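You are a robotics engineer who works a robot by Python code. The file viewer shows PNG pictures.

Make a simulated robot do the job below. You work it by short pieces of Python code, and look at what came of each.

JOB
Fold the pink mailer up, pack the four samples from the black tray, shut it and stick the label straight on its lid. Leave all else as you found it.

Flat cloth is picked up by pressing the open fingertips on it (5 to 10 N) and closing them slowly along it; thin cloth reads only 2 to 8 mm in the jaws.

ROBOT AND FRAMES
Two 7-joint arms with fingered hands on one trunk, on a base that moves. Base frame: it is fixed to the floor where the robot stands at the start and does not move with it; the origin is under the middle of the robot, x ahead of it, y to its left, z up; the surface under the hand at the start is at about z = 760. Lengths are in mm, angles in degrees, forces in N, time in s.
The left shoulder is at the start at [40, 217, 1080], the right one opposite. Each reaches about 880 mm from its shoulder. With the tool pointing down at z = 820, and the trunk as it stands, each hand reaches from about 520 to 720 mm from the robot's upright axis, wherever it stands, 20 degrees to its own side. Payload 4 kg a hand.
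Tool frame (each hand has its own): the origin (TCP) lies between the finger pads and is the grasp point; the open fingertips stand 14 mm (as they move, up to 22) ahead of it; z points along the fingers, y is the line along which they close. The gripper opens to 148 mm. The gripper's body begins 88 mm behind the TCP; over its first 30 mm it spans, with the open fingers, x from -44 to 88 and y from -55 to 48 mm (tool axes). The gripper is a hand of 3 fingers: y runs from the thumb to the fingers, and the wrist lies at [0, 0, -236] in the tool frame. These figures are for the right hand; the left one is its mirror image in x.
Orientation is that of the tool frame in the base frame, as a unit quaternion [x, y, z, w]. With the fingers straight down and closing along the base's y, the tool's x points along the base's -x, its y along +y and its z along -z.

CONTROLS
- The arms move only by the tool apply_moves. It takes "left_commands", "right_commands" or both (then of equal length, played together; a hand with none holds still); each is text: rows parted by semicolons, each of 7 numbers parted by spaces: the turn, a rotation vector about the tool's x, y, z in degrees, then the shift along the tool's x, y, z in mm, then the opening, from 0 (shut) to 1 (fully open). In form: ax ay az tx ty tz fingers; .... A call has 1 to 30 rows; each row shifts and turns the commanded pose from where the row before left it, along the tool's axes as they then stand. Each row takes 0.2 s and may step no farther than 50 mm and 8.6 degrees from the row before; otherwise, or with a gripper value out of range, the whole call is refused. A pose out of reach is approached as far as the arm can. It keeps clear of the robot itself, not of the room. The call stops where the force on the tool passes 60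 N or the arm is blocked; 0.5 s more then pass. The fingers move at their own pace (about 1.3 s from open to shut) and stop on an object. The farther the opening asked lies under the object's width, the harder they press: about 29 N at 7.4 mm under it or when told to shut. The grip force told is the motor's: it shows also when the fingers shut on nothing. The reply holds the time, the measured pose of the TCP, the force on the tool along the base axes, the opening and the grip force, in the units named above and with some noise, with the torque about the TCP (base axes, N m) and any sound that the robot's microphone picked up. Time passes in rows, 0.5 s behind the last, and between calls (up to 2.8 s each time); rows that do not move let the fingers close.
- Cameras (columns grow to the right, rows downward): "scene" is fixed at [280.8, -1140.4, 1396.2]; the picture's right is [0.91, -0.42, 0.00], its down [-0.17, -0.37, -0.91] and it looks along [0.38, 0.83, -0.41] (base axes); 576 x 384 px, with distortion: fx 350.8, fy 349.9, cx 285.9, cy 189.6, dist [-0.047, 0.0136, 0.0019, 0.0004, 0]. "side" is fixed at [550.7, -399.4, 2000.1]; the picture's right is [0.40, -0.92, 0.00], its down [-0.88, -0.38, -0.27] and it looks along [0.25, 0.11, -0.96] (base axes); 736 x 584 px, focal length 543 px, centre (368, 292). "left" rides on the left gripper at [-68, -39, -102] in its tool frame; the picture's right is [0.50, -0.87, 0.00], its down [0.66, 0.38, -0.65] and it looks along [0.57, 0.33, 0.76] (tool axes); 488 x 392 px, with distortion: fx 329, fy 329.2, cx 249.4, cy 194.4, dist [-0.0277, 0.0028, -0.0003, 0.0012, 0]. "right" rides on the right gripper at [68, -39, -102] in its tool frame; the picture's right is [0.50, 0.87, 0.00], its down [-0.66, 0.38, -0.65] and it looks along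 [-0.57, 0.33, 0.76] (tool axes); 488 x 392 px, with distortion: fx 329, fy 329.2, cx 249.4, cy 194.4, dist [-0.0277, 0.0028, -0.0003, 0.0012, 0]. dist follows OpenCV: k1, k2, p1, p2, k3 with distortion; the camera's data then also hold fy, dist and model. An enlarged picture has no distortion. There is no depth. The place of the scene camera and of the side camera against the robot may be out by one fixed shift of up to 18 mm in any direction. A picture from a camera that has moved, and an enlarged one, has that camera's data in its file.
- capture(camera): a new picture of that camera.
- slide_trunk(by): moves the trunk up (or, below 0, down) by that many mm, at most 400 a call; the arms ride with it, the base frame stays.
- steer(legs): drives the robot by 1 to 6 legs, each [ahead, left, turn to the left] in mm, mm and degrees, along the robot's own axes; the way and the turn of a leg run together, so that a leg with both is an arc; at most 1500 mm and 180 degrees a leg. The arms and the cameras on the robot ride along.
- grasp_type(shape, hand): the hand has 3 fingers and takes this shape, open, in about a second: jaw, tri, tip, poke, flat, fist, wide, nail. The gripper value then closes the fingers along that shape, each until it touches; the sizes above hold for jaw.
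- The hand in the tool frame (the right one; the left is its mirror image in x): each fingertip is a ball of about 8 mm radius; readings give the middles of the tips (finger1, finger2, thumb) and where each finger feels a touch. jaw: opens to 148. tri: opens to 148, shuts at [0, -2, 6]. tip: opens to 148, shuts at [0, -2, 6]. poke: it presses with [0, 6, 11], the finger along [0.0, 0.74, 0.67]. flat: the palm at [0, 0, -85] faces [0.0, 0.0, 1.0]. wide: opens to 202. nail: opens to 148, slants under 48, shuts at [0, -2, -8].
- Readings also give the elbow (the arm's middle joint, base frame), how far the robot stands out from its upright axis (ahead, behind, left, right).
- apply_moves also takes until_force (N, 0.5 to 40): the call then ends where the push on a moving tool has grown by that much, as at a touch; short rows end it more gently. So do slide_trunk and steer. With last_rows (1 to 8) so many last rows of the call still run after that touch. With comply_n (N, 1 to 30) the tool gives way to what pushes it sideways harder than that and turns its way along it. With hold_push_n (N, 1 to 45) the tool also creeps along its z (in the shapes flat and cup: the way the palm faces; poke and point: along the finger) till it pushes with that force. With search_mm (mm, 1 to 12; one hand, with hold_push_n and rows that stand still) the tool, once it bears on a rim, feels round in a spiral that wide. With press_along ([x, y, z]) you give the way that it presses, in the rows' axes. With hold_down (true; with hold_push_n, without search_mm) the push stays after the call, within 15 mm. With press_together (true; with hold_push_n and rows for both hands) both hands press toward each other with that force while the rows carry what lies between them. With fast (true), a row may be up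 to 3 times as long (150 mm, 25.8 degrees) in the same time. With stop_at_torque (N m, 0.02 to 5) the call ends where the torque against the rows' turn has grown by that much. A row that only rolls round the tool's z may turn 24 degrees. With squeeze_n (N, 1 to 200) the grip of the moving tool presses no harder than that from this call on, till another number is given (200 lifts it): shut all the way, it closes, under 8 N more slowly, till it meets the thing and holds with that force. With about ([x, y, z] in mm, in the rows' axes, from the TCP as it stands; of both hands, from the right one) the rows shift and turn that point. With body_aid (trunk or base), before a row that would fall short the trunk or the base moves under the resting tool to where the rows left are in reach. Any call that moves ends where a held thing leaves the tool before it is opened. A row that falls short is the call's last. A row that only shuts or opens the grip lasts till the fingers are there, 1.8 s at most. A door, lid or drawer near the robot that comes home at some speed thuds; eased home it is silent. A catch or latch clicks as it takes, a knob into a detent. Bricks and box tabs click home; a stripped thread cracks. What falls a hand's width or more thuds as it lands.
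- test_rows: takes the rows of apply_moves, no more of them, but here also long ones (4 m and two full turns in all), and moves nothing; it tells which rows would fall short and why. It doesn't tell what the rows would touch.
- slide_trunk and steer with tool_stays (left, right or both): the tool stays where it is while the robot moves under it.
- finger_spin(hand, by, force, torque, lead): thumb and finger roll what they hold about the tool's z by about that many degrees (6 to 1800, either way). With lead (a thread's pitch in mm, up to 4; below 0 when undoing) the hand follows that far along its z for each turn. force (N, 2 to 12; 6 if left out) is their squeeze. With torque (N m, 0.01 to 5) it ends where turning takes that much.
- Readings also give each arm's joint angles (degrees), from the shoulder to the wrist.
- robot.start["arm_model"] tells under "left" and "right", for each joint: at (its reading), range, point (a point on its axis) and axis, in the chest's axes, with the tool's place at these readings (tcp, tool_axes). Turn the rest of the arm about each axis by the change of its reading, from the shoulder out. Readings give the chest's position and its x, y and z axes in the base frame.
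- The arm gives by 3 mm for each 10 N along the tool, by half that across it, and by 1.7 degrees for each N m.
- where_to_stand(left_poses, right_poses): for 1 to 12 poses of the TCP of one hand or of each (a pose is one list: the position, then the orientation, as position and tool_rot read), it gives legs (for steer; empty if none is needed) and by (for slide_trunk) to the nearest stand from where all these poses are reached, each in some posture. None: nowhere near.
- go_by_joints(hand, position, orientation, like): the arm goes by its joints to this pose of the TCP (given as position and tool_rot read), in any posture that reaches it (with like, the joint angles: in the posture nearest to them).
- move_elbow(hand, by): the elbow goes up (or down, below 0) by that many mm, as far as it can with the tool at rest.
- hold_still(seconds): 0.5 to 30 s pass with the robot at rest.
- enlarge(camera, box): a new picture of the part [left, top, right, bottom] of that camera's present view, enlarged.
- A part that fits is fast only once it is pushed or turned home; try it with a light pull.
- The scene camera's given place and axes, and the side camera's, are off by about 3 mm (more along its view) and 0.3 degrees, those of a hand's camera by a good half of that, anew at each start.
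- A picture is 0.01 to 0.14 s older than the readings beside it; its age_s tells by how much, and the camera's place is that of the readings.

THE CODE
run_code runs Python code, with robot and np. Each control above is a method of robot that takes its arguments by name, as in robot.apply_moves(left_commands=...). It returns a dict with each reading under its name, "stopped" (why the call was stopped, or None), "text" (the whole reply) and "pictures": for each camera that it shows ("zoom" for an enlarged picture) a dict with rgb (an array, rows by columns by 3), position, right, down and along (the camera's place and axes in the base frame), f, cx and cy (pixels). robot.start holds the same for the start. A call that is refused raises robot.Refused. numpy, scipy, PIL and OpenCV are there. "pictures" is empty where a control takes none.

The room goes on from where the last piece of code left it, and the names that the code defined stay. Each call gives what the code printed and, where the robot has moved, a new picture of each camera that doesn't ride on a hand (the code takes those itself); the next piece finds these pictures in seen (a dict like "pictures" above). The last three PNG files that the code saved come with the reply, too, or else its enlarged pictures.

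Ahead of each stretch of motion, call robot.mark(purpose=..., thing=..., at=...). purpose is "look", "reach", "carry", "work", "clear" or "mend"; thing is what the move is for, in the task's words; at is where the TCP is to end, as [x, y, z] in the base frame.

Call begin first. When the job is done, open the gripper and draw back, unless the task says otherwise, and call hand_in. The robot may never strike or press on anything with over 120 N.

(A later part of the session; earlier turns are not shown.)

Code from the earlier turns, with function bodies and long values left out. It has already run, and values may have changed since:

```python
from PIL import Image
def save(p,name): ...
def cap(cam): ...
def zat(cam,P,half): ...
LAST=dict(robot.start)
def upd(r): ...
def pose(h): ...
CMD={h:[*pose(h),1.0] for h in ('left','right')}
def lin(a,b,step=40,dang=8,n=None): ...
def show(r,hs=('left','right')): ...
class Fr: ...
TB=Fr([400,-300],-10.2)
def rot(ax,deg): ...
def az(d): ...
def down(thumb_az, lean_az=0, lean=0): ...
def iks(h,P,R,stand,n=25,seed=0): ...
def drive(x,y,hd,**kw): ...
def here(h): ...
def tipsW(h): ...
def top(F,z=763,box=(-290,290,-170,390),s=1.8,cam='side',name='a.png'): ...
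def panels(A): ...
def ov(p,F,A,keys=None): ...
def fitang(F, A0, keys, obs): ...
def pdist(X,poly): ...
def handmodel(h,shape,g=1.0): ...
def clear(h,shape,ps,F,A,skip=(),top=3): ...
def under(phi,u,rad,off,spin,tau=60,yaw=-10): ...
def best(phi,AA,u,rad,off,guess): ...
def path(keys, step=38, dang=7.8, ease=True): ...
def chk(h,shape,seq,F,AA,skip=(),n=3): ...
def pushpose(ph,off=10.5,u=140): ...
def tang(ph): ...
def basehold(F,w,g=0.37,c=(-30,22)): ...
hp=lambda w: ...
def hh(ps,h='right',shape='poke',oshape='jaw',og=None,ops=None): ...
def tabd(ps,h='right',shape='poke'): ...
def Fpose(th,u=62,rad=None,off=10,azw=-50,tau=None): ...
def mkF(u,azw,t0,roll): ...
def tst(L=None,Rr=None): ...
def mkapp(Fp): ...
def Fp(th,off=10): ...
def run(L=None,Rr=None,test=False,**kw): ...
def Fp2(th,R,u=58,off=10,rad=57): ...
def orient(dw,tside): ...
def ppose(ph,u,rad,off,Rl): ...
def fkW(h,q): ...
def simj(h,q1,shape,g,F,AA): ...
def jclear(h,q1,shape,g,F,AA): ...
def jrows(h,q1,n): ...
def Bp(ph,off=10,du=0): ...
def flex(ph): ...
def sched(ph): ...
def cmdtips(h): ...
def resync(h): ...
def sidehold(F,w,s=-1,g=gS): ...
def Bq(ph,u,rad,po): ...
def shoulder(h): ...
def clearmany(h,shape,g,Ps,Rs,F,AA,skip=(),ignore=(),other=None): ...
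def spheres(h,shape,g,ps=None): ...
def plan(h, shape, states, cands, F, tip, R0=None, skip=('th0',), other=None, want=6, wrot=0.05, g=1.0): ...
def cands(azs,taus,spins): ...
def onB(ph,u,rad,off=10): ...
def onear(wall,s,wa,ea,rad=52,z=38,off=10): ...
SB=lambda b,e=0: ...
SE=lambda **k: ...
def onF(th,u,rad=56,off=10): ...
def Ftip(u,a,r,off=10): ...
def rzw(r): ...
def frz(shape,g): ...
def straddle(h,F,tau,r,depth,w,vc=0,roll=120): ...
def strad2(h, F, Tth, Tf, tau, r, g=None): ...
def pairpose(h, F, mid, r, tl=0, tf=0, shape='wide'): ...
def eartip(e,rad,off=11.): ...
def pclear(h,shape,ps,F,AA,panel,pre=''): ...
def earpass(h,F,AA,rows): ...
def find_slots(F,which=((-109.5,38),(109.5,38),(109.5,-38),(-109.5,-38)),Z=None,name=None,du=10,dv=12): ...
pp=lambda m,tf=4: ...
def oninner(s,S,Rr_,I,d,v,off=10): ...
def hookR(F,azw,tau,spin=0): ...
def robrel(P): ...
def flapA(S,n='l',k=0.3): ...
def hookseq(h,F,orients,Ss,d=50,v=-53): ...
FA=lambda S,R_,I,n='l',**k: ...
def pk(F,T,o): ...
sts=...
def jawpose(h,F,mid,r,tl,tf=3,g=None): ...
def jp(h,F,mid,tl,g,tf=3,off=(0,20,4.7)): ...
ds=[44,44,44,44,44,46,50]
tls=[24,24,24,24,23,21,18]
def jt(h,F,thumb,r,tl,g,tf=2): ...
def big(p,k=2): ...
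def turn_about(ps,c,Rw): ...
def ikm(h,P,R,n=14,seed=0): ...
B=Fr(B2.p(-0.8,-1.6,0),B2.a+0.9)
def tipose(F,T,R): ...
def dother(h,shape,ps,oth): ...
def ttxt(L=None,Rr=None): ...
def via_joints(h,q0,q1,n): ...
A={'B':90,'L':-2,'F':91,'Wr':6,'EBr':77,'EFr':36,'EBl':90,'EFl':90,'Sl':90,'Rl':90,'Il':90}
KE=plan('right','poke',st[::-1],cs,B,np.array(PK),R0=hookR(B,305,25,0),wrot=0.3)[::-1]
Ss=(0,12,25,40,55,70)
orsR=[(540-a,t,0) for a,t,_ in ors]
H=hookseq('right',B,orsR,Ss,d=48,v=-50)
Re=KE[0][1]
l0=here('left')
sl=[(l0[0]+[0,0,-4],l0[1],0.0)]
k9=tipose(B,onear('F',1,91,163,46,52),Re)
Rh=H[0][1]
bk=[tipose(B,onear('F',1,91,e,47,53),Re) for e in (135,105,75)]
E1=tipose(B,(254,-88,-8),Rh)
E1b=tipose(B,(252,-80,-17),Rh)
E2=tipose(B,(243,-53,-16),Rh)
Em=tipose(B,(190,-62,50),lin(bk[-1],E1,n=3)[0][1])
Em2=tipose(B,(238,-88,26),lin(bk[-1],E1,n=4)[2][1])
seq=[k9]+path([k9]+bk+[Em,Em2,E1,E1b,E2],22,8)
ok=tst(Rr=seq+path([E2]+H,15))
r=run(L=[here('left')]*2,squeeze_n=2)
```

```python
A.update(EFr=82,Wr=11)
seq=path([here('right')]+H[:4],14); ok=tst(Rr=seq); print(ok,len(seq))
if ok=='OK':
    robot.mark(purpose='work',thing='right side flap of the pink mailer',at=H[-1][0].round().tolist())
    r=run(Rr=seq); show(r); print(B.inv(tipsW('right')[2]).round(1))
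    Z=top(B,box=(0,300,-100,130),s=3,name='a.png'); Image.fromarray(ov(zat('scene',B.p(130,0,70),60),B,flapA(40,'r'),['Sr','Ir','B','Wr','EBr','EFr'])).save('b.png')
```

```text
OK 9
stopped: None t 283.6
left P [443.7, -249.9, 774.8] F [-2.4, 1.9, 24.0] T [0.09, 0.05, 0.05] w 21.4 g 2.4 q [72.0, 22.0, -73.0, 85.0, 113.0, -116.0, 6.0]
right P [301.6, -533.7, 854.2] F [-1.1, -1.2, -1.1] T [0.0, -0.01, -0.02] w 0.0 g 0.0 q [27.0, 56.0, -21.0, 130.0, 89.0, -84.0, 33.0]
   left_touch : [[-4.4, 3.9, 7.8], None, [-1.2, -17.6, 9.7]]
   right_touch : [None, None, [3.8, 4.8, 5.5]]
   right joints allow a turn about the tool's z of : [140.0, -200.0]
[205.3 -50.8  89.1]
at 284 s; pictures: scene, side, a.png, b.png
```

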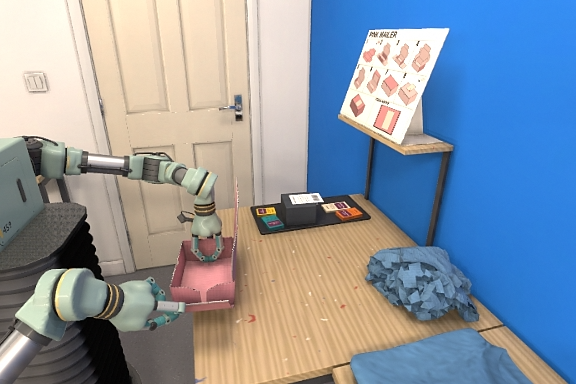

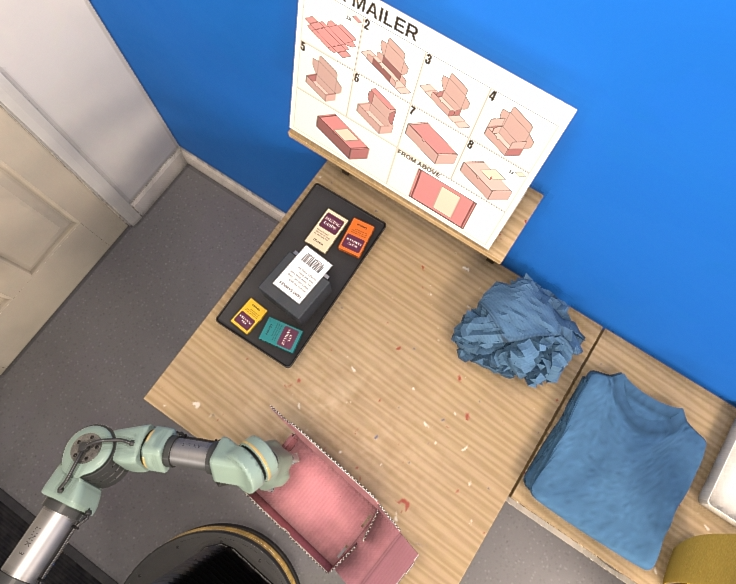

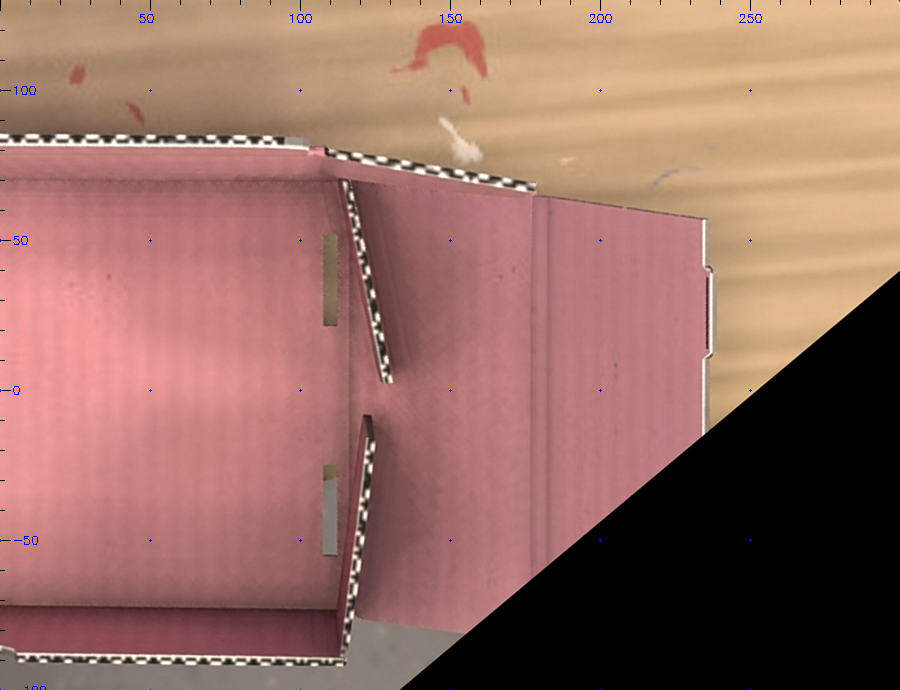

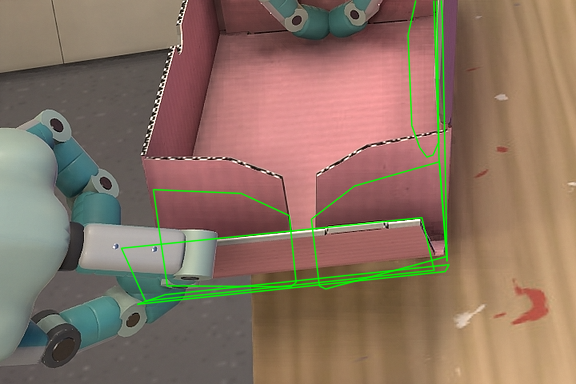

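```python
A.update(B=85,F=87)
H=hookseq('right',B,orsR,Ss,d=46,v=-50)
H2=[pk(B,oninner(1,*a,d,v),(540-o[0],o[1],0)) for a,d,v,o in sts]
seq=path([here('right')]+H[4:6]+H2[:2],16); ok=tst(Rr=seq+H2[2:]); print(ok,len(seq))
if ok=='OK':
    r=run(Rr=seq); show(r); print(B.inv(tipsW('right')[2]).round(1)); AA=FA(89,26,24,'r')
    Z=top(B,box=(0,300,-100,130),s=3,name='a.png'); Image.fromarray(ov(zat('scene',B.p(110,0,60),55),B,AA,['Sr','Ir','B'])).save('b.png')
```

```text
OK 9
stopped: None t 286.0
left P [443.9, -249.7, 774.3] F [-2.1, 0.9, 22.9] T [0.27, -0.01, 0.01] w 21.6 g 2.0 q [72.0, 21.0, -73.0, 85.0, 113.0, -116.0, 6.0]
right P [347.0, -425.6, 879.2] F [-0.2, -1.9, 1.2] T [-0.01, -0.01, -0.04] w 0.0 g 0.1 q [58.0, 39.0, -45.0, 119.0, 108.0, -107.0, 41.0]
   left_touch : [[-7.0, -1.4, 6.8], [0.5, -1.1, 6.0], [-2.7, -17.9, 12.1]]
   right_touch : [None, None, [4.4, 2.2, 15.1]]
   right joints allow a turn about the tool's z of : [140.0, -230.0]
[ 88.4 -39.5 115.6]
at 286 s; pictures: scene, side, a.png, b.png
```

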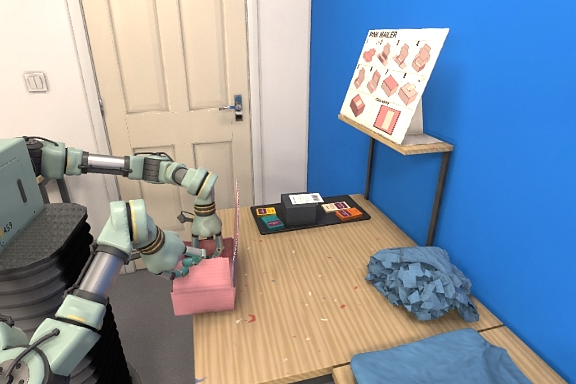

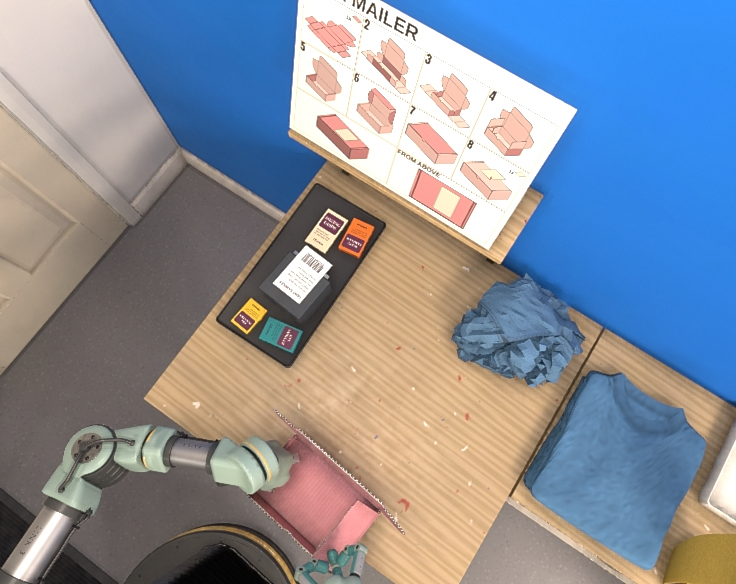

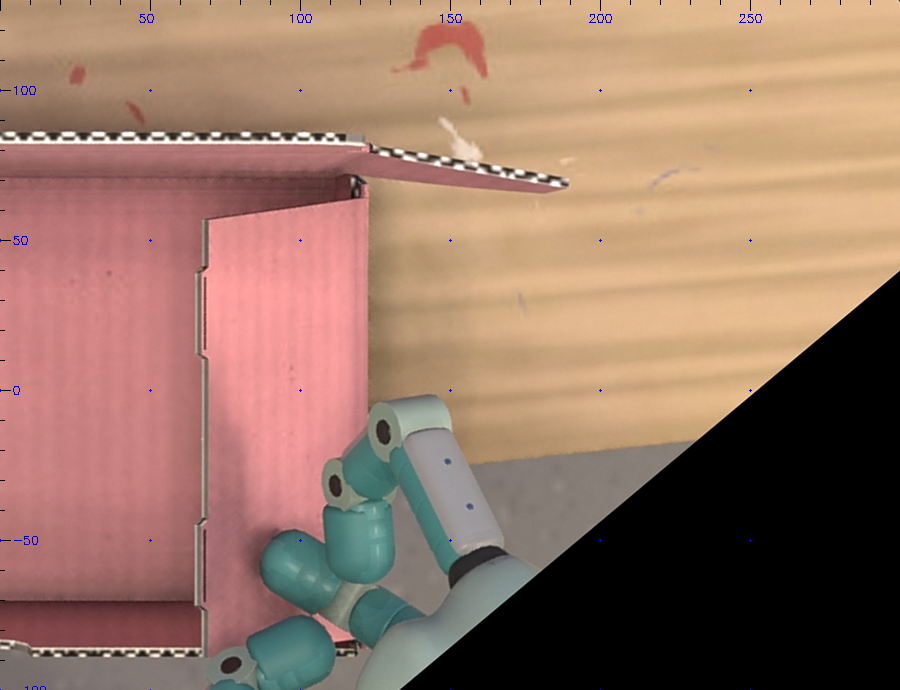

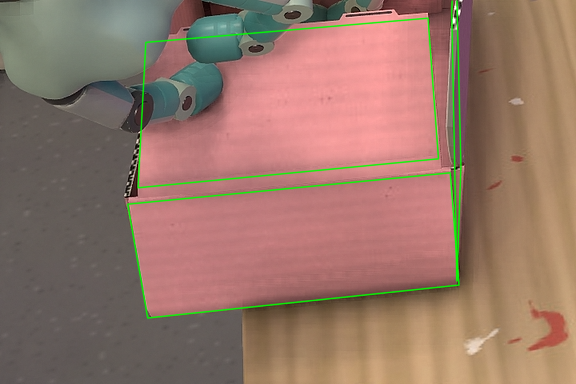

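```python
back=[pk(B,oninner(1,*a,d,v),(540-o[0],o[1],0)) for a,d,v,o in (((85,38,36),43,-30,(203,28,0)),((68,24,22),43,-26,(198,28,0)),((48,16,14),43,-20,(192,27,0)))]
Rj=B.R(rot('u',3)@rot('v',25)@down(0)); J0=(B.p(252,-8,86),Rj,1.0)
s1=path([here('right')]+H2[2:],15); s2=path([H2[-1]]+back+[J0],24); ok=tst(Rr=s1+s2); print(ok,clear('right','jaw',J0,B,FA(42,28,27,'r')))
if ok=='OK':
    robot.mark(purpose='work',thing='right inner wall of the pink mailer',at=H2[-1][0].round().tolist())
    r=run(Rr=s1); show(r,('right',)); Image.fromarray(ov(zat('scene',B.p(110,0,60),55),B,FA(89,54,52,'r'),['Sr','Ir','B'])).save('a.png')
    robot.mark(purpose='reach',thing='right side wall of the pink mailer',at=J0[0].round().tolist())
    r=run(Rr=s2); show(r); AA=FA(42,28,27,'r')
    Image.fromarray(ov(zat('scene',B.p(130,0,60),55),B,AA,['Sr','Ir','B','EBr','EFr'])).save('b.png'); Image.fromarray(ov(zat('side',B.p(130,0,60),90),B,AA,['Sr','Ir','B','EBr','EFr'])).save('c.png')
```

```text
OK [(37.7, 'f20.0', 'Ir'), (38.0, 'th0.0', 'table'), (38.4, 'f10.0', 'Ir')]
stopped: None t 287.4
right P [360.6, -406.6, 840.7] F [-0.1, -0.6, 2.4] T [-0.02, 0.01, -0.01] w 0.0 g 0.0 q [60.0, 34.0, -51.0, 111.0, 108.0, -111.0, 37.0]
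   left_touch : [[-7.1, -1.0, 6.7], [1.3, -1.0, 5.4], [-2.0, -18.9, 12.8]]
   right_touch : [None, None, [-2.0, -3.9, 12.4]]
   right joints allow a turn about the tool's z of : [140.0, -230.0]
stopped: None t 289.9
left P [443.9, -249.8, 774.4] F [-2.9, 1.5, 22.3] T [0.22, 0.01, -0.01] w 21.6 g 1.9 q [73.0, 21.0, -73.0, 85.0, 113.0, -116.0, 6.0]
right P [334.0, -588.4, 848.4] F [0.2, -0.8, -0.3] T [0.0, 0.04, 0.01] w 0.0 g 0.0 q [59.0, 47.0, -40.0, 91.0, 131.0, -124.0, -11.0]
   left_touch : [[-6.6, -0.9, 6.9], [0.7, -1.1, 6.5], [-3.0, -18.9, 12.1]]
   right joints allow a turn about the tool's z of : [210.0, -180.0]
at 290 s; pictures: scene, side, a.png, b.png, c.png
```

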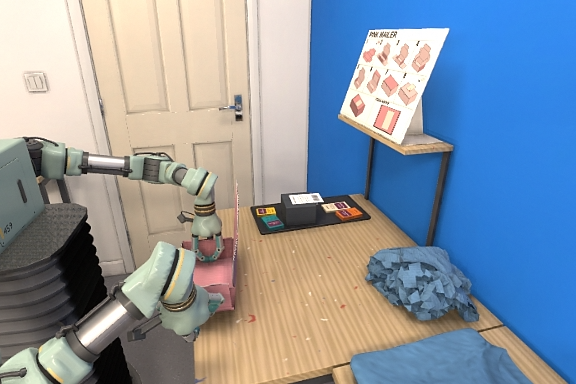

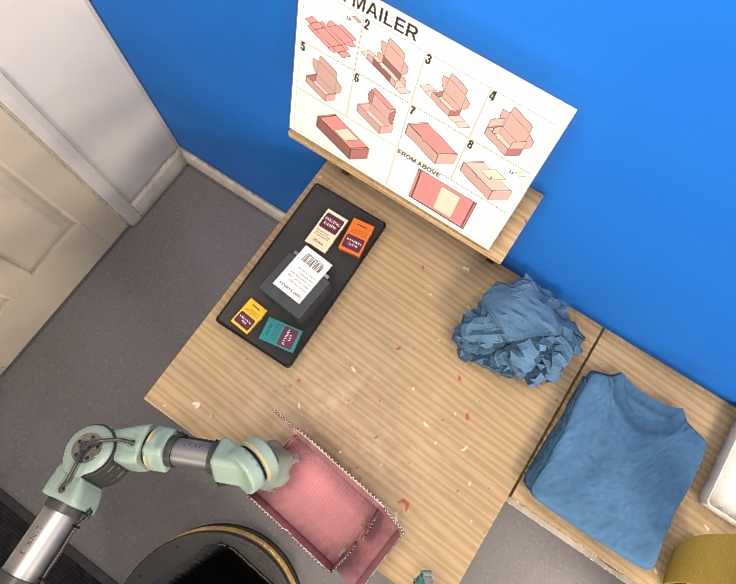

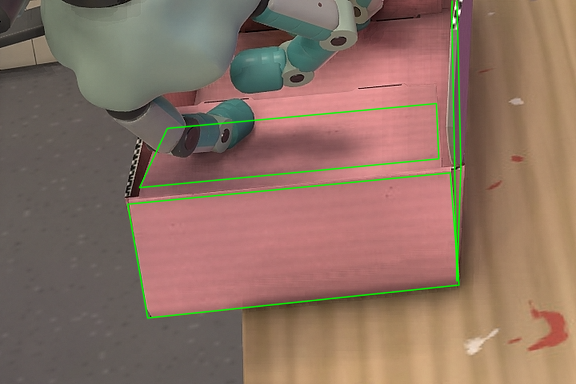

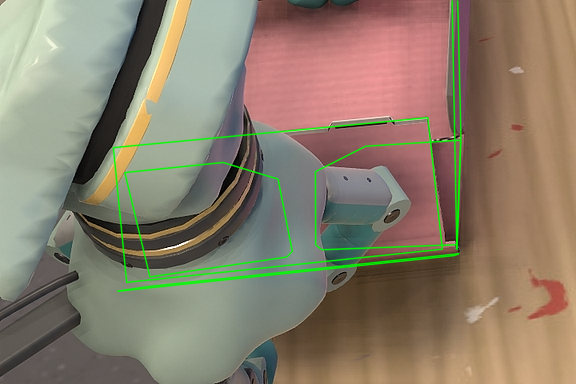

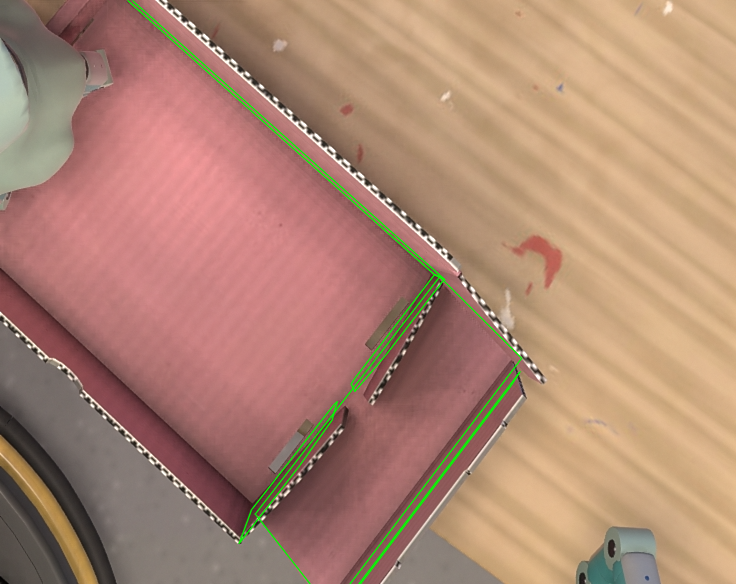

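```python
r=upd(robot.grasp_type(shape='jaw',hand='right')); CMD['right'][2]=1.0
J1=jawpose('right',B,(204,-3,88),46,24); g0=J1[2]
ap=[(p[0],p[1],g0) for p in lin(here('right'),J1,n=4)]
angs=[(43,25,23),(60,30,28),(76,34,32),(87,41,39),(90,49,47),(90,58,56),(90,66,64)]
RK=[jp('right',B,oninner(1,*a,d,-2,9.5),tl,g0) for a,d,tl in zip(angs,ds,tls)]
chk('right','jaw',ap,B,FA(40,24,23,'r'))
seq=ap+path([J1]+RK,14,4); ok=tst(Rr=seq); print(ok,len(seq))
if ok=='OK':
    robot.mark(purpose='work',thing='right inner wall of the pink mailer',at=B.p(108,0,30).round().tolist())
    r=run(Rr=seq); show(r); print([B.inv(t).round(1) for t in tipsW('right')]); AA=FA(*angs[-1],'r')
    Image.fromarray(ov(zat('scene',B.p(110,0,50),50),B,AA,['Sr','Ir','base'])).save('b.png')
    Image.fromarray(ov(cap('right'),B,AA,['Sr','Ir','Rr'])).save('a.png'); Image.fromarray(ov(cap('left'),B,AA,['Sr','Ir','Rr'])).save('c.png')
```

```text
clearance [(19.5, 'f20.0', 'Ir', 3), (25.6, 'f20.0', 'Ir', 2), (31.7, 'f20.0', 'Ir', 1)]
OK 18
stopped: None t 295.1
left P [443.9, -249.7, 774.4] F [-3.2, 0.6, 22.9] T [0.24, -0.01, 0.03] w 21.6 g 2.0 q [72.0, 21.0, -73.0, 85.0, 113.0, -116.0, 6.0]
right P [385.4, -429.9, 807.8] F [-0.3, 1.3, 1.9] T [0.09, 0.05, -0.07] w 76.3 g 0.0 q [62.0, 28.0, -52.0, 94.0, 115.0, -121.0, 8.0]
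   left_touch : [[-6.2, -1.6, 7.3], [2.1, -1.5, 5.7], [-2.5, -18.9, 11.1]]
   right_touch : [[42.8, 19.7, 16.4], None, None]
   right joints allow a turn about the tool's z of : [180.0, -200.0]
[array([ 59.8, -43.6,  47. ]), array([60.9, 35.7, 49. ]), array([126.1,  -2.3,  26.7])]
at 295 s; pictures: scene, side, b.png, a.png, c.png
```

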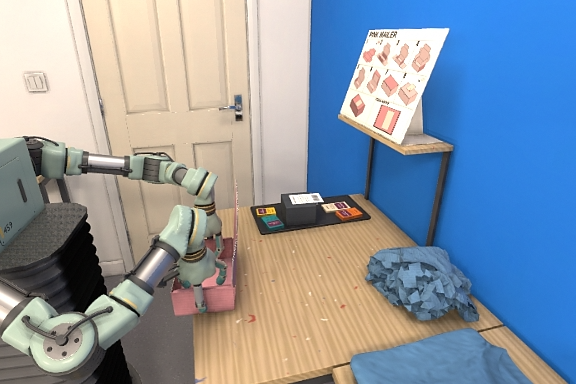

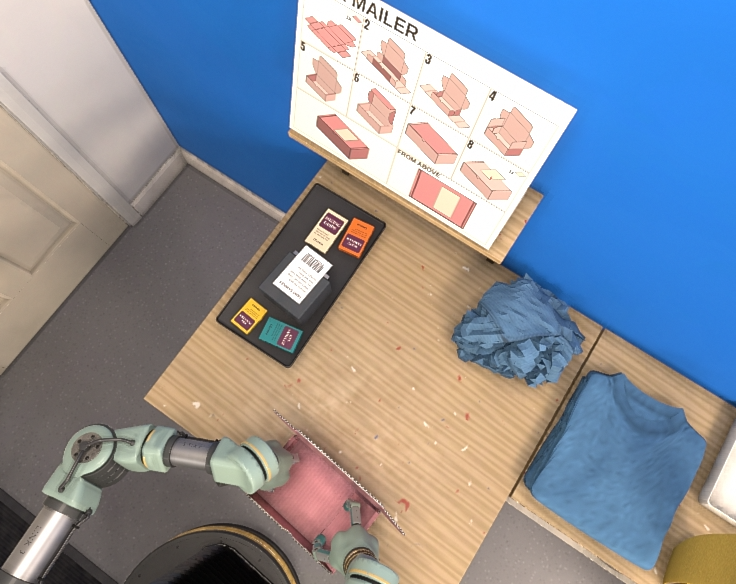

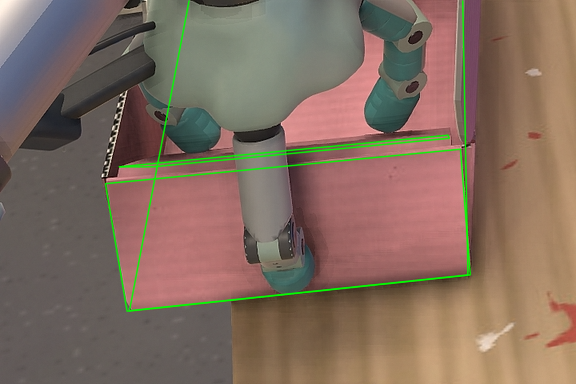

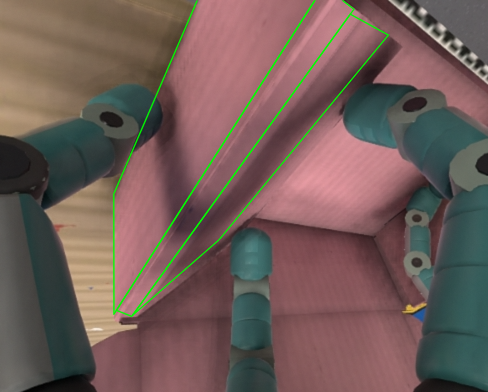

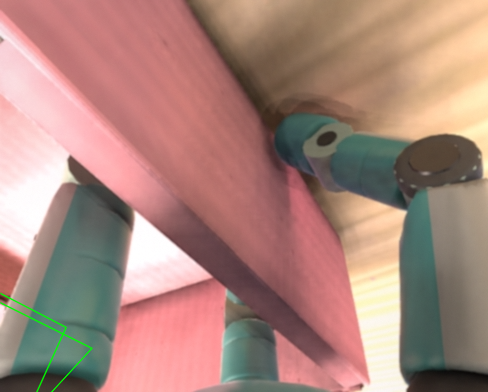

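```python
C1=jt('right',B,(126,-2,24),30,9,0.0); C2=jp('right',B,(102.5,-2,25),2,0.0,tf=0,off=(0,3,-1))
seq=[(p[0],p[1],0.0) for p in lin(here('right'),C1,n=4)+lin(C1,C2,n=3)+[C2]*2]
r=run(Rr=seq,squeeze_n=20); show(r); print(LAST['right_fingertips'],[B.inv(t).round(1) for t in tipsW('right')]); AA=FA(90,65,115,'r')
Image.fromarray(big({'rgb':ov(cap('right'),B,AA,['Sr','Ir','Rr'])})).save('a.png'); save(zat('side',B.p(108,35,10),35),'b.png')
```

```text
stopped: None t 297.6
left P [443.9, -249.7, 774.4] F [-1.9, -0.7, 22.5] T [0.23, 0.05, 0.01] w 21.6 g 2.2 q [72.0, 21.0, -73.0, 85.0, 113.0, -116.0, 6.0]
right P [379.7, -447.3, 787.1] F [3.0, 6.9, 4.6] T [0.13, -0.08, 0.04] w 50.0 g 0.1 q [69.0, 25.0, -65.0, 89.0, 118.0, -130.0, 16.0]
   left_mean force : [-2.44, -0.53, 22.74]
   left_touch : [[-6.8, -1.4, 7.9], [1.3, -1.2, 6.2], [-2.4, -18.9, 11.9]]
   right_mean force : [1.78, 5.25, 4.0]
   right_touch : [[22.6, 10.8, 11.4], [-23.2, 11.1, 12.7], None]
   right joints allow a turn about the tool's z of : [170.0, -200.0]
[[23.3, 16.3, 8.3], [-22.5, 15.4, 7.3], [0.5, -42.9, 6.1]] [array([ 86.4, -27. ,  18.8]), array([87.1, 18.8, 18.9]), array([145.5,  -4. ,  18.6])]
at 299 s; pictures: scene, side, a.png, b.png
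```

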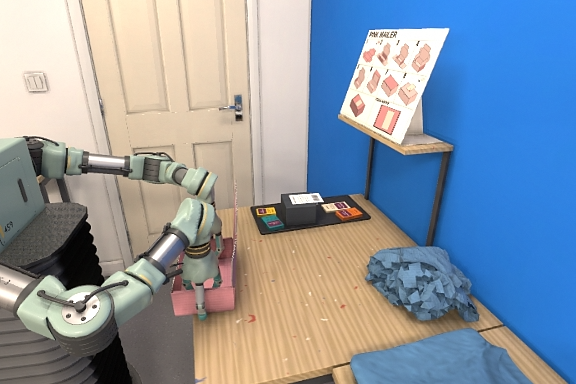

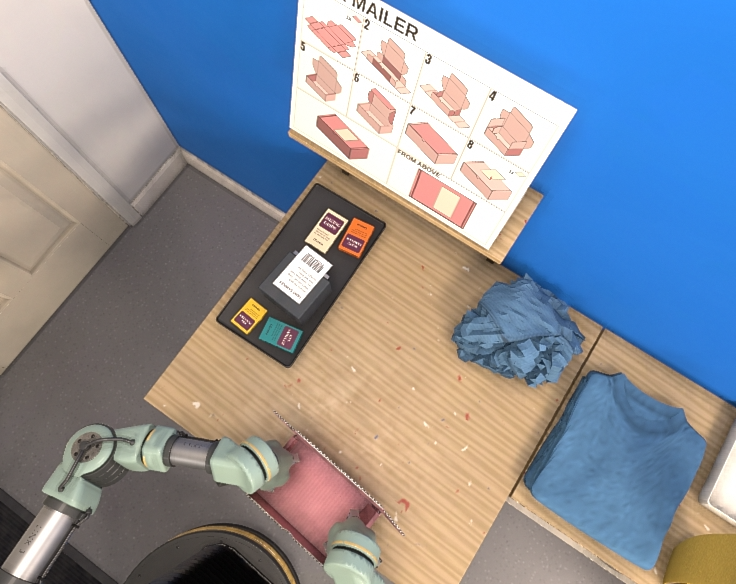

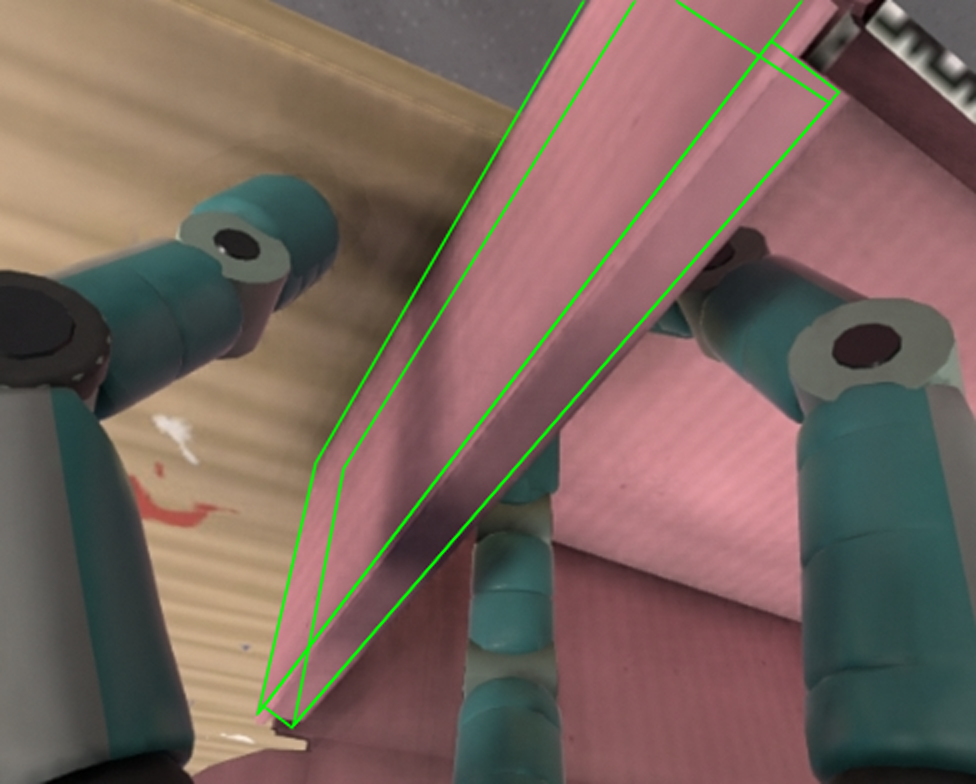

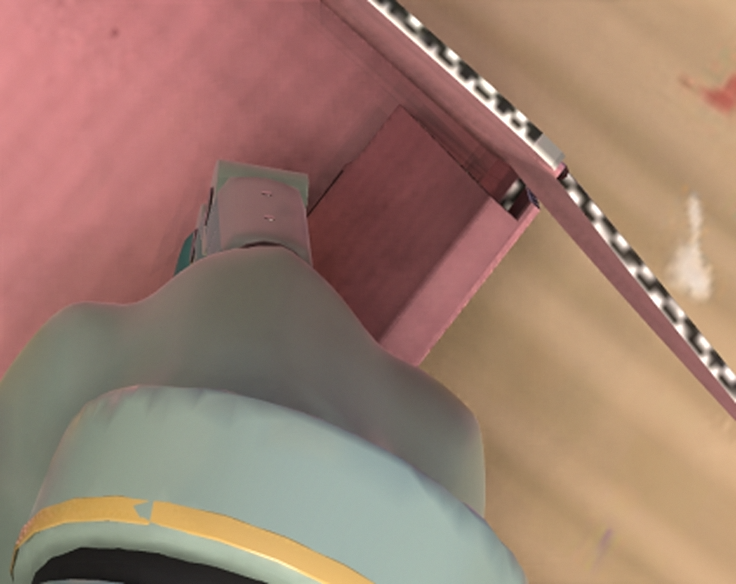

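```python
r=run(Rr=[here('right')]*3); show(r,('right',)); print(LAST['right_fingertips'],[B.inv(t).round(1) for t in tipsW('right')])
```

```text
stopped: stopped in row 2 (left hand): the held thing left the tool; the commanded pose is now the measured one t 301.6
right P [380.6, -448.1, 784.9] F [-0.6, 1.2, 3.5] T [0.05, -0.02, -0.01] w 15.1 g 19.8 q [69.0, 25.0, -66.0, 90.0, 119.0, -130.0, 17.0]
   left_mean force : [-0.93, -2.59, 23.41]
   left_touch : [[-7.2, 1.8, 6.6], [2.0, 1.7, 6.4], None]
   right_mean force : [0.86, 4.37, 1.33]
   right_touch : [None, None, [0.1, -17.7, 3.6]]
   right joints allow a turn about the tool's z of : [170.0, -200.0]
   stopped in row 2 (left hand) : the held thing left the tool; the commanded pose is now the measured one
[[4.6, -3.1, 5.9], [-3.9, -2.8, 5.8], [-0.1, -23.0, 2.3]] [array([106.3,  -7.2,  18. ]), array([106. ,   1.3,  17.9]), array([126.3,  -2.4,  21. ])]
at 302 s; pictures: scene, side
```

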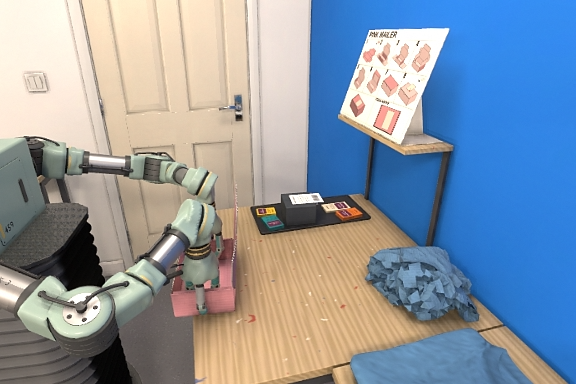

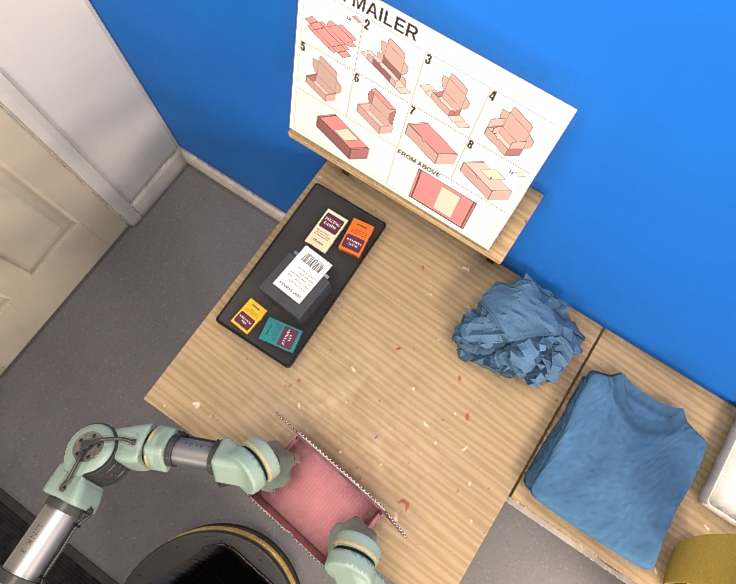

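```python
show(r,('left',)); print(resync('left'),resync('right'),[B.inv(t).round(1) for t in tipsW('left')])
B=Fr(B.p(3,0,0),B.a); AA=FA(90,65,115,'r')
Z=top(B,box=(-200,200,-130,130),s=2.5,name='a.png')
Image.fromarray(big({'rgb':ov(cap('right'),B,AA,['Sr','Ir','Rr'])})).save('b.png'); save(zat('side',B.p(108,35,10),25),'c.png')
```

```text
stopped: stopped in row 2 (left hand): the held thing left the tool; the commanded pose is now the measured one t 301.6
left P [444.2, -253.6, 775.9] F [-1.1, -2.3, 4.9] T [-0.01, 0.0, 0.0] w 18.8 g 2.1 q [73.0, 21.0, -74.0, 85.0, 113.0, -116.0, 7.0]
   left_mean force : [-0.93, -2.59, 23.41]
   left_touch : [[-7.2, 1.8, 6.6], [2.0, 1.7, 6.4], None]
   right_mean force : [0.86, 4.37, 1.33]
   right_touch : [None, None, [0.1, -17.7, 3.6]]
   right joints allow a turn about the tool's z of : [170.0, -200.0]
   stopped in row 2 (left hand) : the held thing left the tool; the commanded pose is now the measured one
[ 0.1  2.4 -2.1] [-2.  -1.2 -0.3] [array([-95.2,  -5.5,  11.3]), array([-95.4,   7.1,  12.1]), array([-121.3,    3.7,    8.9])]
at 307 s; pictures: scene, side, a.png, b.png, c.png
```

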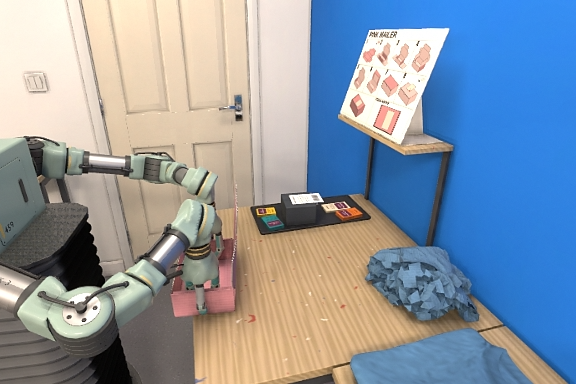

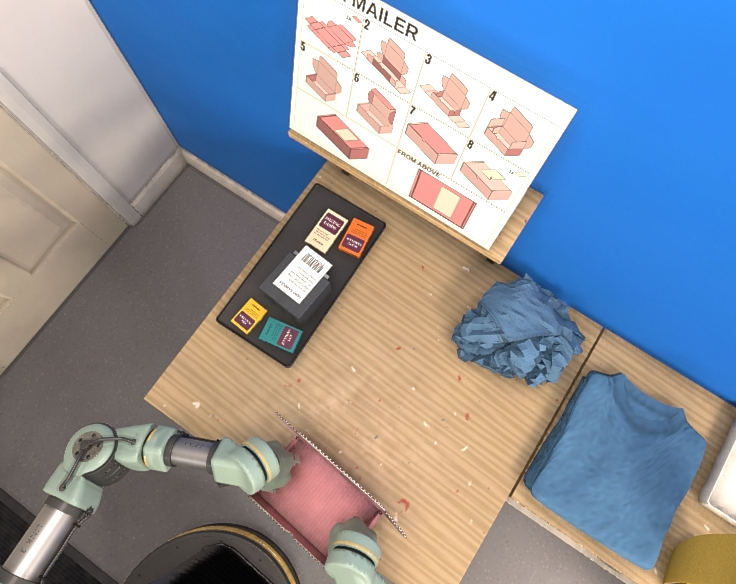

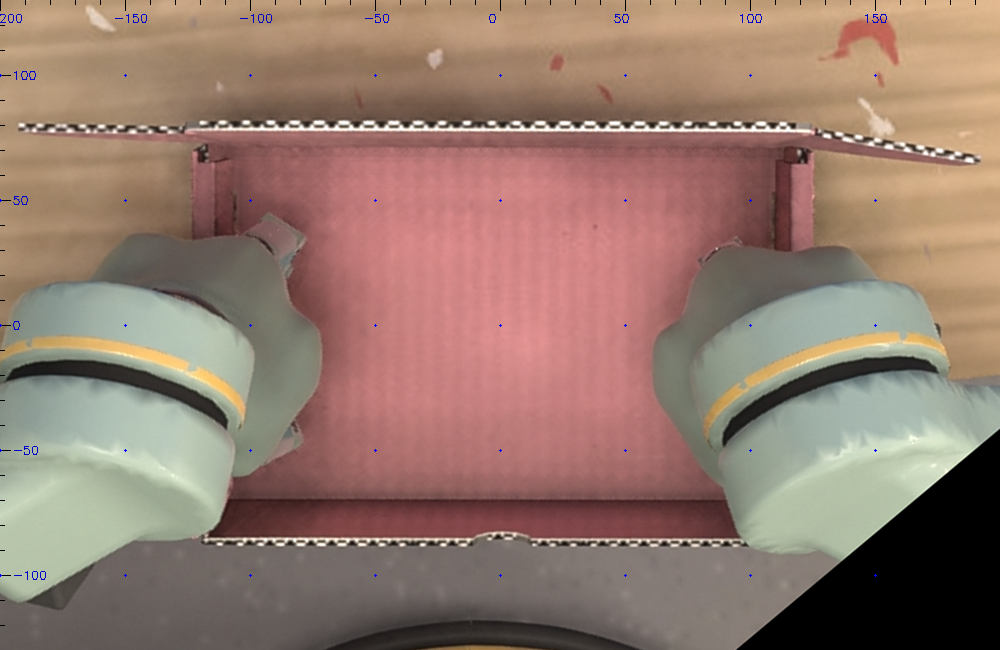

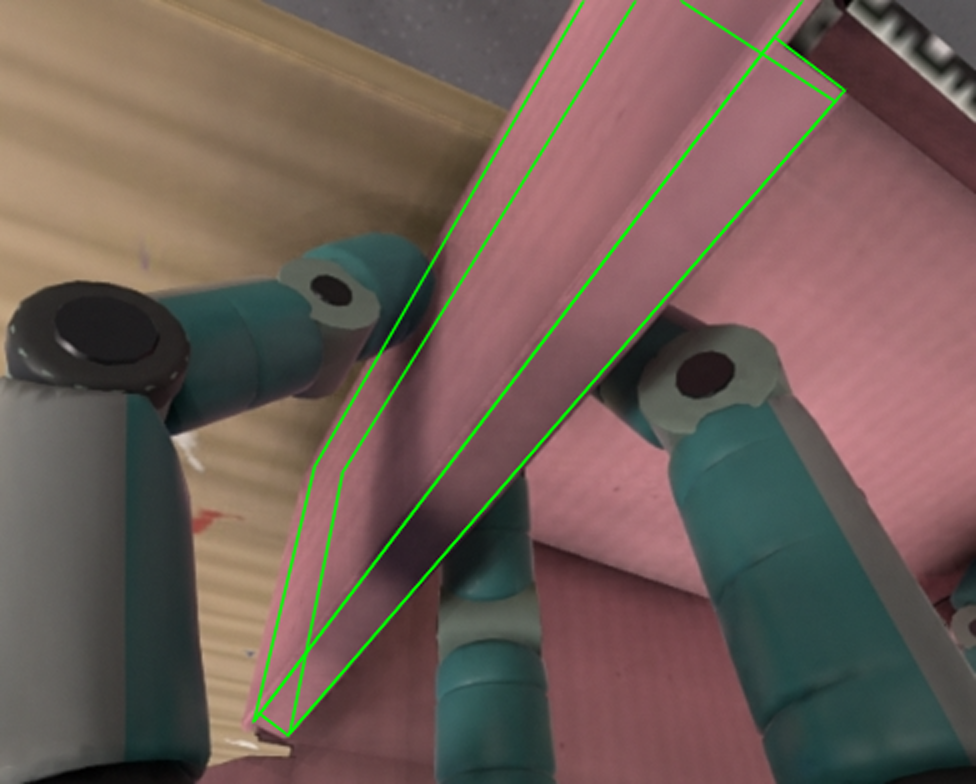

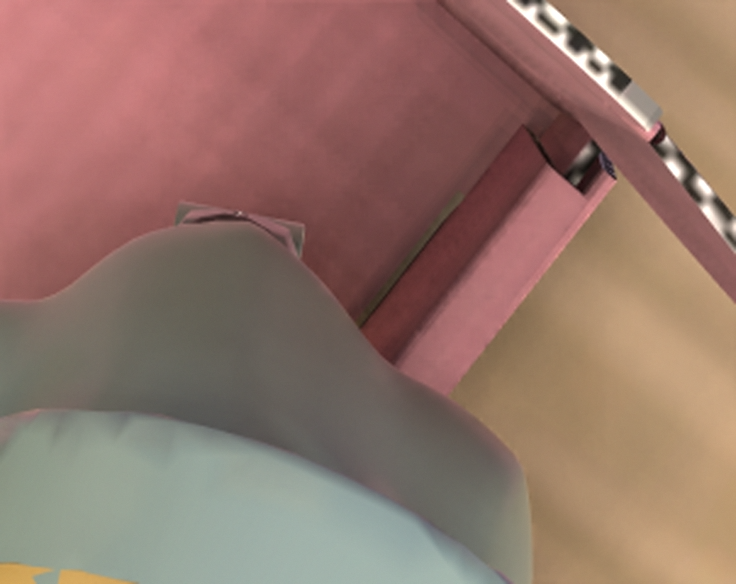

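```python
Z=top(TB,z=776,box=(-400,-130,190,660),s=2.3,name='a.png')
save(zat('scene',TB.p(-260,420,20),70),'b.png')
SM={'yellow':([(684.7,-8.8),(673.4,-57),(740.4,-73.3),(750.7,-27)],775),'teal':([(673,-88),(674.3,-171.5),(728.3,-171),(727.5,-87.6)],779),
    'cream':([(930.8,-81),(922.7,-136),(1019.9,-152.6),(1028.9,-96.5)],775),'orange':([(946.9,-161.5),(946.4,-215),(1030.4,-217.8),(1030.2,-164.3)],778),
    'label':([(791,-76.2),(771.6,-148.6),(881.7,-178.9),(901.1,-106.5)],840.4)}
for k,(c,z) in SM.items(): print(k,[TB.inv(np.array([*p,z])).round(1).tolist() for p in c])
x,y,hd=LAST['robot x, y, heading']; print(TB.inv(np.array([x,y,761.])),hd-TB.a,robrel(B.O),B.a-hd)
```

```text
yellow [[-337.0, 228.6, 14.0], [-287.6, 226.0, 14.0], [-283.4, 294.9, 14.0], [-330.8, 296.8, 14.0]]
teal [[-257.0, 231.1, 18.0], [-175.0, 247.2, 18.0], [-185.1, 300.3, 18.0], [-267.0, 284.7, 18.0]]
cream [[-309.5, 483.6, 14.0], [-254.0, 485.4, 14.0], [-254.8, 584.0, 14.0], [-311.7, 582.9, 14.0]]
orange [[-233.2, 513.7, 17.0], [-180.4, 522.7, 17.0], [-192.5, 605.9, 17.0], [-245.2, 596.2, 17.0]]
label [[-289.5, 345.2, 79.4], [-214.8, 338.9, 79.4], [-204.5, 452.6, 79.4], [-279.2, 458.9, 79.4]]
[ -22.2688828  -521.68844808    0.        ] -4.800000000000001 [546. -26. 761.] -1.4155982176102668
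at 311 s; pictures: a.png, b.png
```

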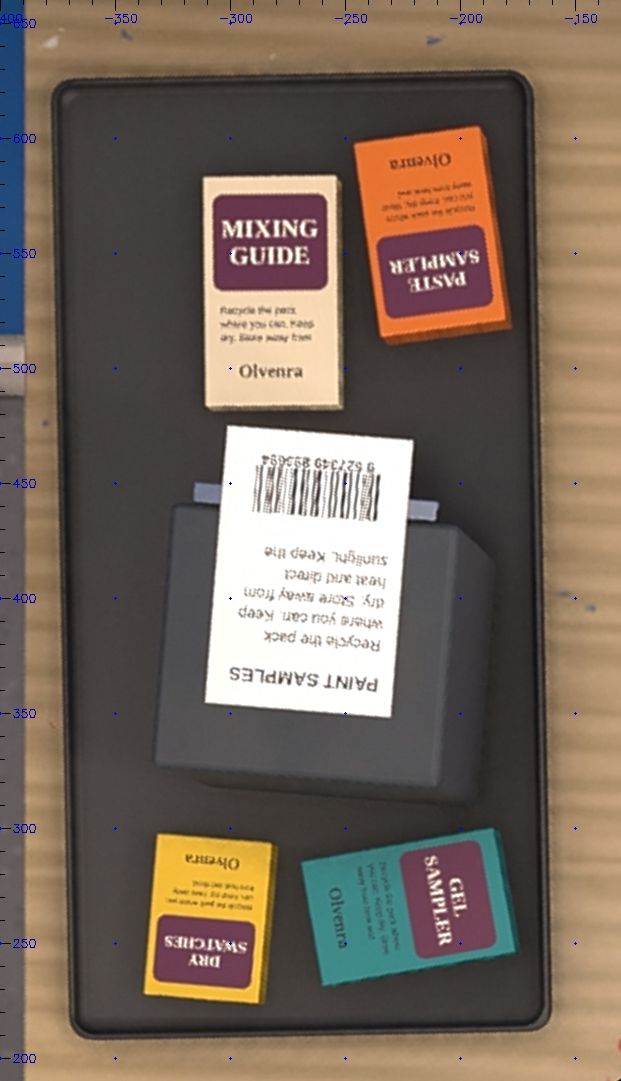

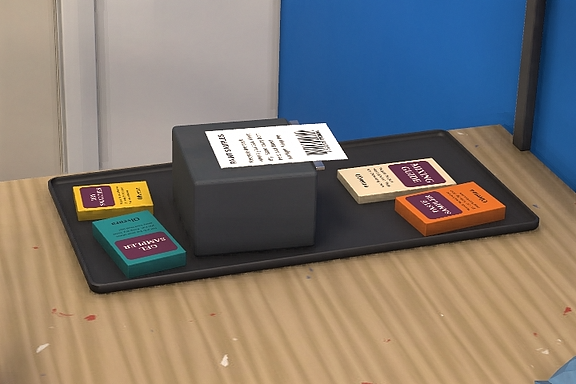

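```python
def pinch2(h,F,c,axis_deg,tau,r,free=1,thumb=-1):
    # thumb and one finger on a level line (azimuth axis_deg in F) through c; the wrist leans by tau away from the free finger (free=+1: free finger on the line's left)
    e=az(axis_deg); n=free*az(axis_deg+90); t=np.radians(tau); z=n*np.sin(t)-np.array([0,0,1.])*np.cos(t); up=n*np.cos(t)+np.array([0,0,1.])*np.sin(t)
    y=-thumb*0.866*e+0.5*up; Rm=np.array([np.cross(y,z),y,z]).T
    return (F.p(np.array(c,float)+up*r/2-z*6),F.R(Rm),(r-8)/74)
for u0,th in ((-140,33),(-120,35)):
    S=TB.p(u0,-305,0); stand=(S[0],S[1],TB.a-th)
    for dz in (0,-60):
        out=[]
        for nm,ps in (('cream',pinch2('left',TB,(-282,530,12),1,25,45)),('orange',pinch2('left',TB,(-213,556,13),9,30,45)),('teal',(TB.p(-221,262,20),TB.R(down(281)),1)),('yellow',(TB.p(-310,262,18),TB.R(down(-3)),1))):
            sol=[s for s in iks('left',ps[0],ps[1],(*stand,dz),n=14) if s[1][5]<0]; out.append((nm,np.round(sol[0][1]).astype(int).tolist() if sol else None))
        print(u0,th,dz,out)
```

```text
-140 33 0 [('cream', [59, 46, -32, 53, 69, -95, -5]), ('orange', [68, 38, -48, 44, 64, -86, 7]), ('teal', [109, -14, 128, 110, -82, -63, -26]), ('yellow', [101, -7, 116, 112, -71, -75, 39])]
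-140 33 -60 [('cream', [104, 12, 124, 55, -97, -55, -76]), ('orange', [70, 37, -38, 47, 62, -98, 7]), ('teal', [-49, 123, 31, 111, 124, -74, 104]), ('yellow', [107, -9, 110, 113, -77, -81, 44])]
-120 35 0 [('cream', [80, 59, -89, 56, 94, -72, -3]), ('orange', [61, 41, -33, 49, 58, -92, 5]), ('teal', [110, -9, 127, 112, -82, -61, -32]), ('yellow', [128, 20, 144, 113, -124, -25, 43])]
-120 35 -60 [('cream', [86, 61, -85, 58, 97, -82, 0]), ('orange', [100, 9, 119, 52, -97, -51, -60]), ('teal', [-43, 117, 27, 113, 123, -77, 104]), ('yellow', [133, 13, 136, 114, -122, -37, 48])]
at 311 s; pictures: none, as the robot has not moved
```

```python
l0=here('left'); r=run(L=[(l0[0]+[0,0,4],l0[1],0.0)],squeeze_n=8); show(r)
x,y,hd=LAST['robot x, y, heading']; S=TB.p(-140,-305,0); hn=TB.a-33
def moved(F,a,b):
    Rw=rot('w',b[2]-a[2]); return Fr(np.array([b[0],b[1],761.])+Rw@(F.O-np.array([a[0],a[1],761.])),F.a+b[2]-a[2])
Bt=moved(B,(x,y,hd),(S[0],S[1],hn)); print([TB.inv(Bt.p(u,v,0)).round()[:2].tolist() for u in (-118,118) for v in (-74,74)])
robot.mark(purpose='carry',thing='pink mailer',at=Bt.p(B.inv(pose('right')[0])).round().tolist())
r=drive(S[0],S[1],hn); show(r)
B=moved(B,(x,y,hd),LAST['robot x, y, heading']); print([B.inv(t).round(1) for t in tipsW('left')],[B.inv(t).round(1) for t in tipsW('right')])
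Z=top(B,box=(-200,200,-130,130),s=2.5,name='a.png')
```

```text
stopped: None t 313.5
left P [443.0, -252.5, 776.8] F [-0.8, -2.8, 0.0] T [-0.02, 0.04, -0.02] w 16.6 g 7.8 q [73.0, 21.0, -74.0, 86.0, 113.0, -116.0, 7.0]
right P [380.6, -448.0, 784.9] F [0.8, 2.9, 3.5] T [0.03, 0.04, 0.01] w 15.1 g 20.2 q [69.0, 25.0, -66.0, 90.0, 119.0, -130.0, 17.0]
   left_touch : [None, None, [0.1, -11.4, 4.0]]
   right_touch : [None, None, [-0.1, -18.0, 2.6]]
   left joints allow a turn about the tool's z of : [190.0, -200.0]
[[40.0, 144.0], [124.0, 266.0], [235.0, 11.0], [319.0, 133.0]]
None [127.6, -106.2, -43.1]
stopped: None t 315.5
left P [576.1, -425.7, 778.1] F [-2.7, -2.6, 0.0] T [0.0, 0.03, 0.02] w 15.9 g 7.9 q [73.0, 20.0, -74.0, 84.0, 113.0, -116.0, 6.0]
right P [427.1, -568.4, 786.0] F [1.8, 1.9, 2.0] T [0.04, -0.07, -0.02] w 15.4 g 19.8 q [68.0, 25.0, -65.0, 89.0, 118.0, -130.0, 15.0]
   left_touch : [None, [0.7, 1.3, 3.6], [0.6, -10.2, 5.5]]
   right_touch : [None, None, [-0.2, -18.9, 2.8]]
[array([-94.9, -10.8,  12.8]), array([-94.7,   1.6,  13.2]), array([-116. ,   -2.7,   11.9])] [array([109.7, -13.7,  19.1]), array([109.4,  -5.2,  19.1]), array([129.7,  -9. ,  22. ])]
at 315 s; pictures: scene, side, a.png
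```

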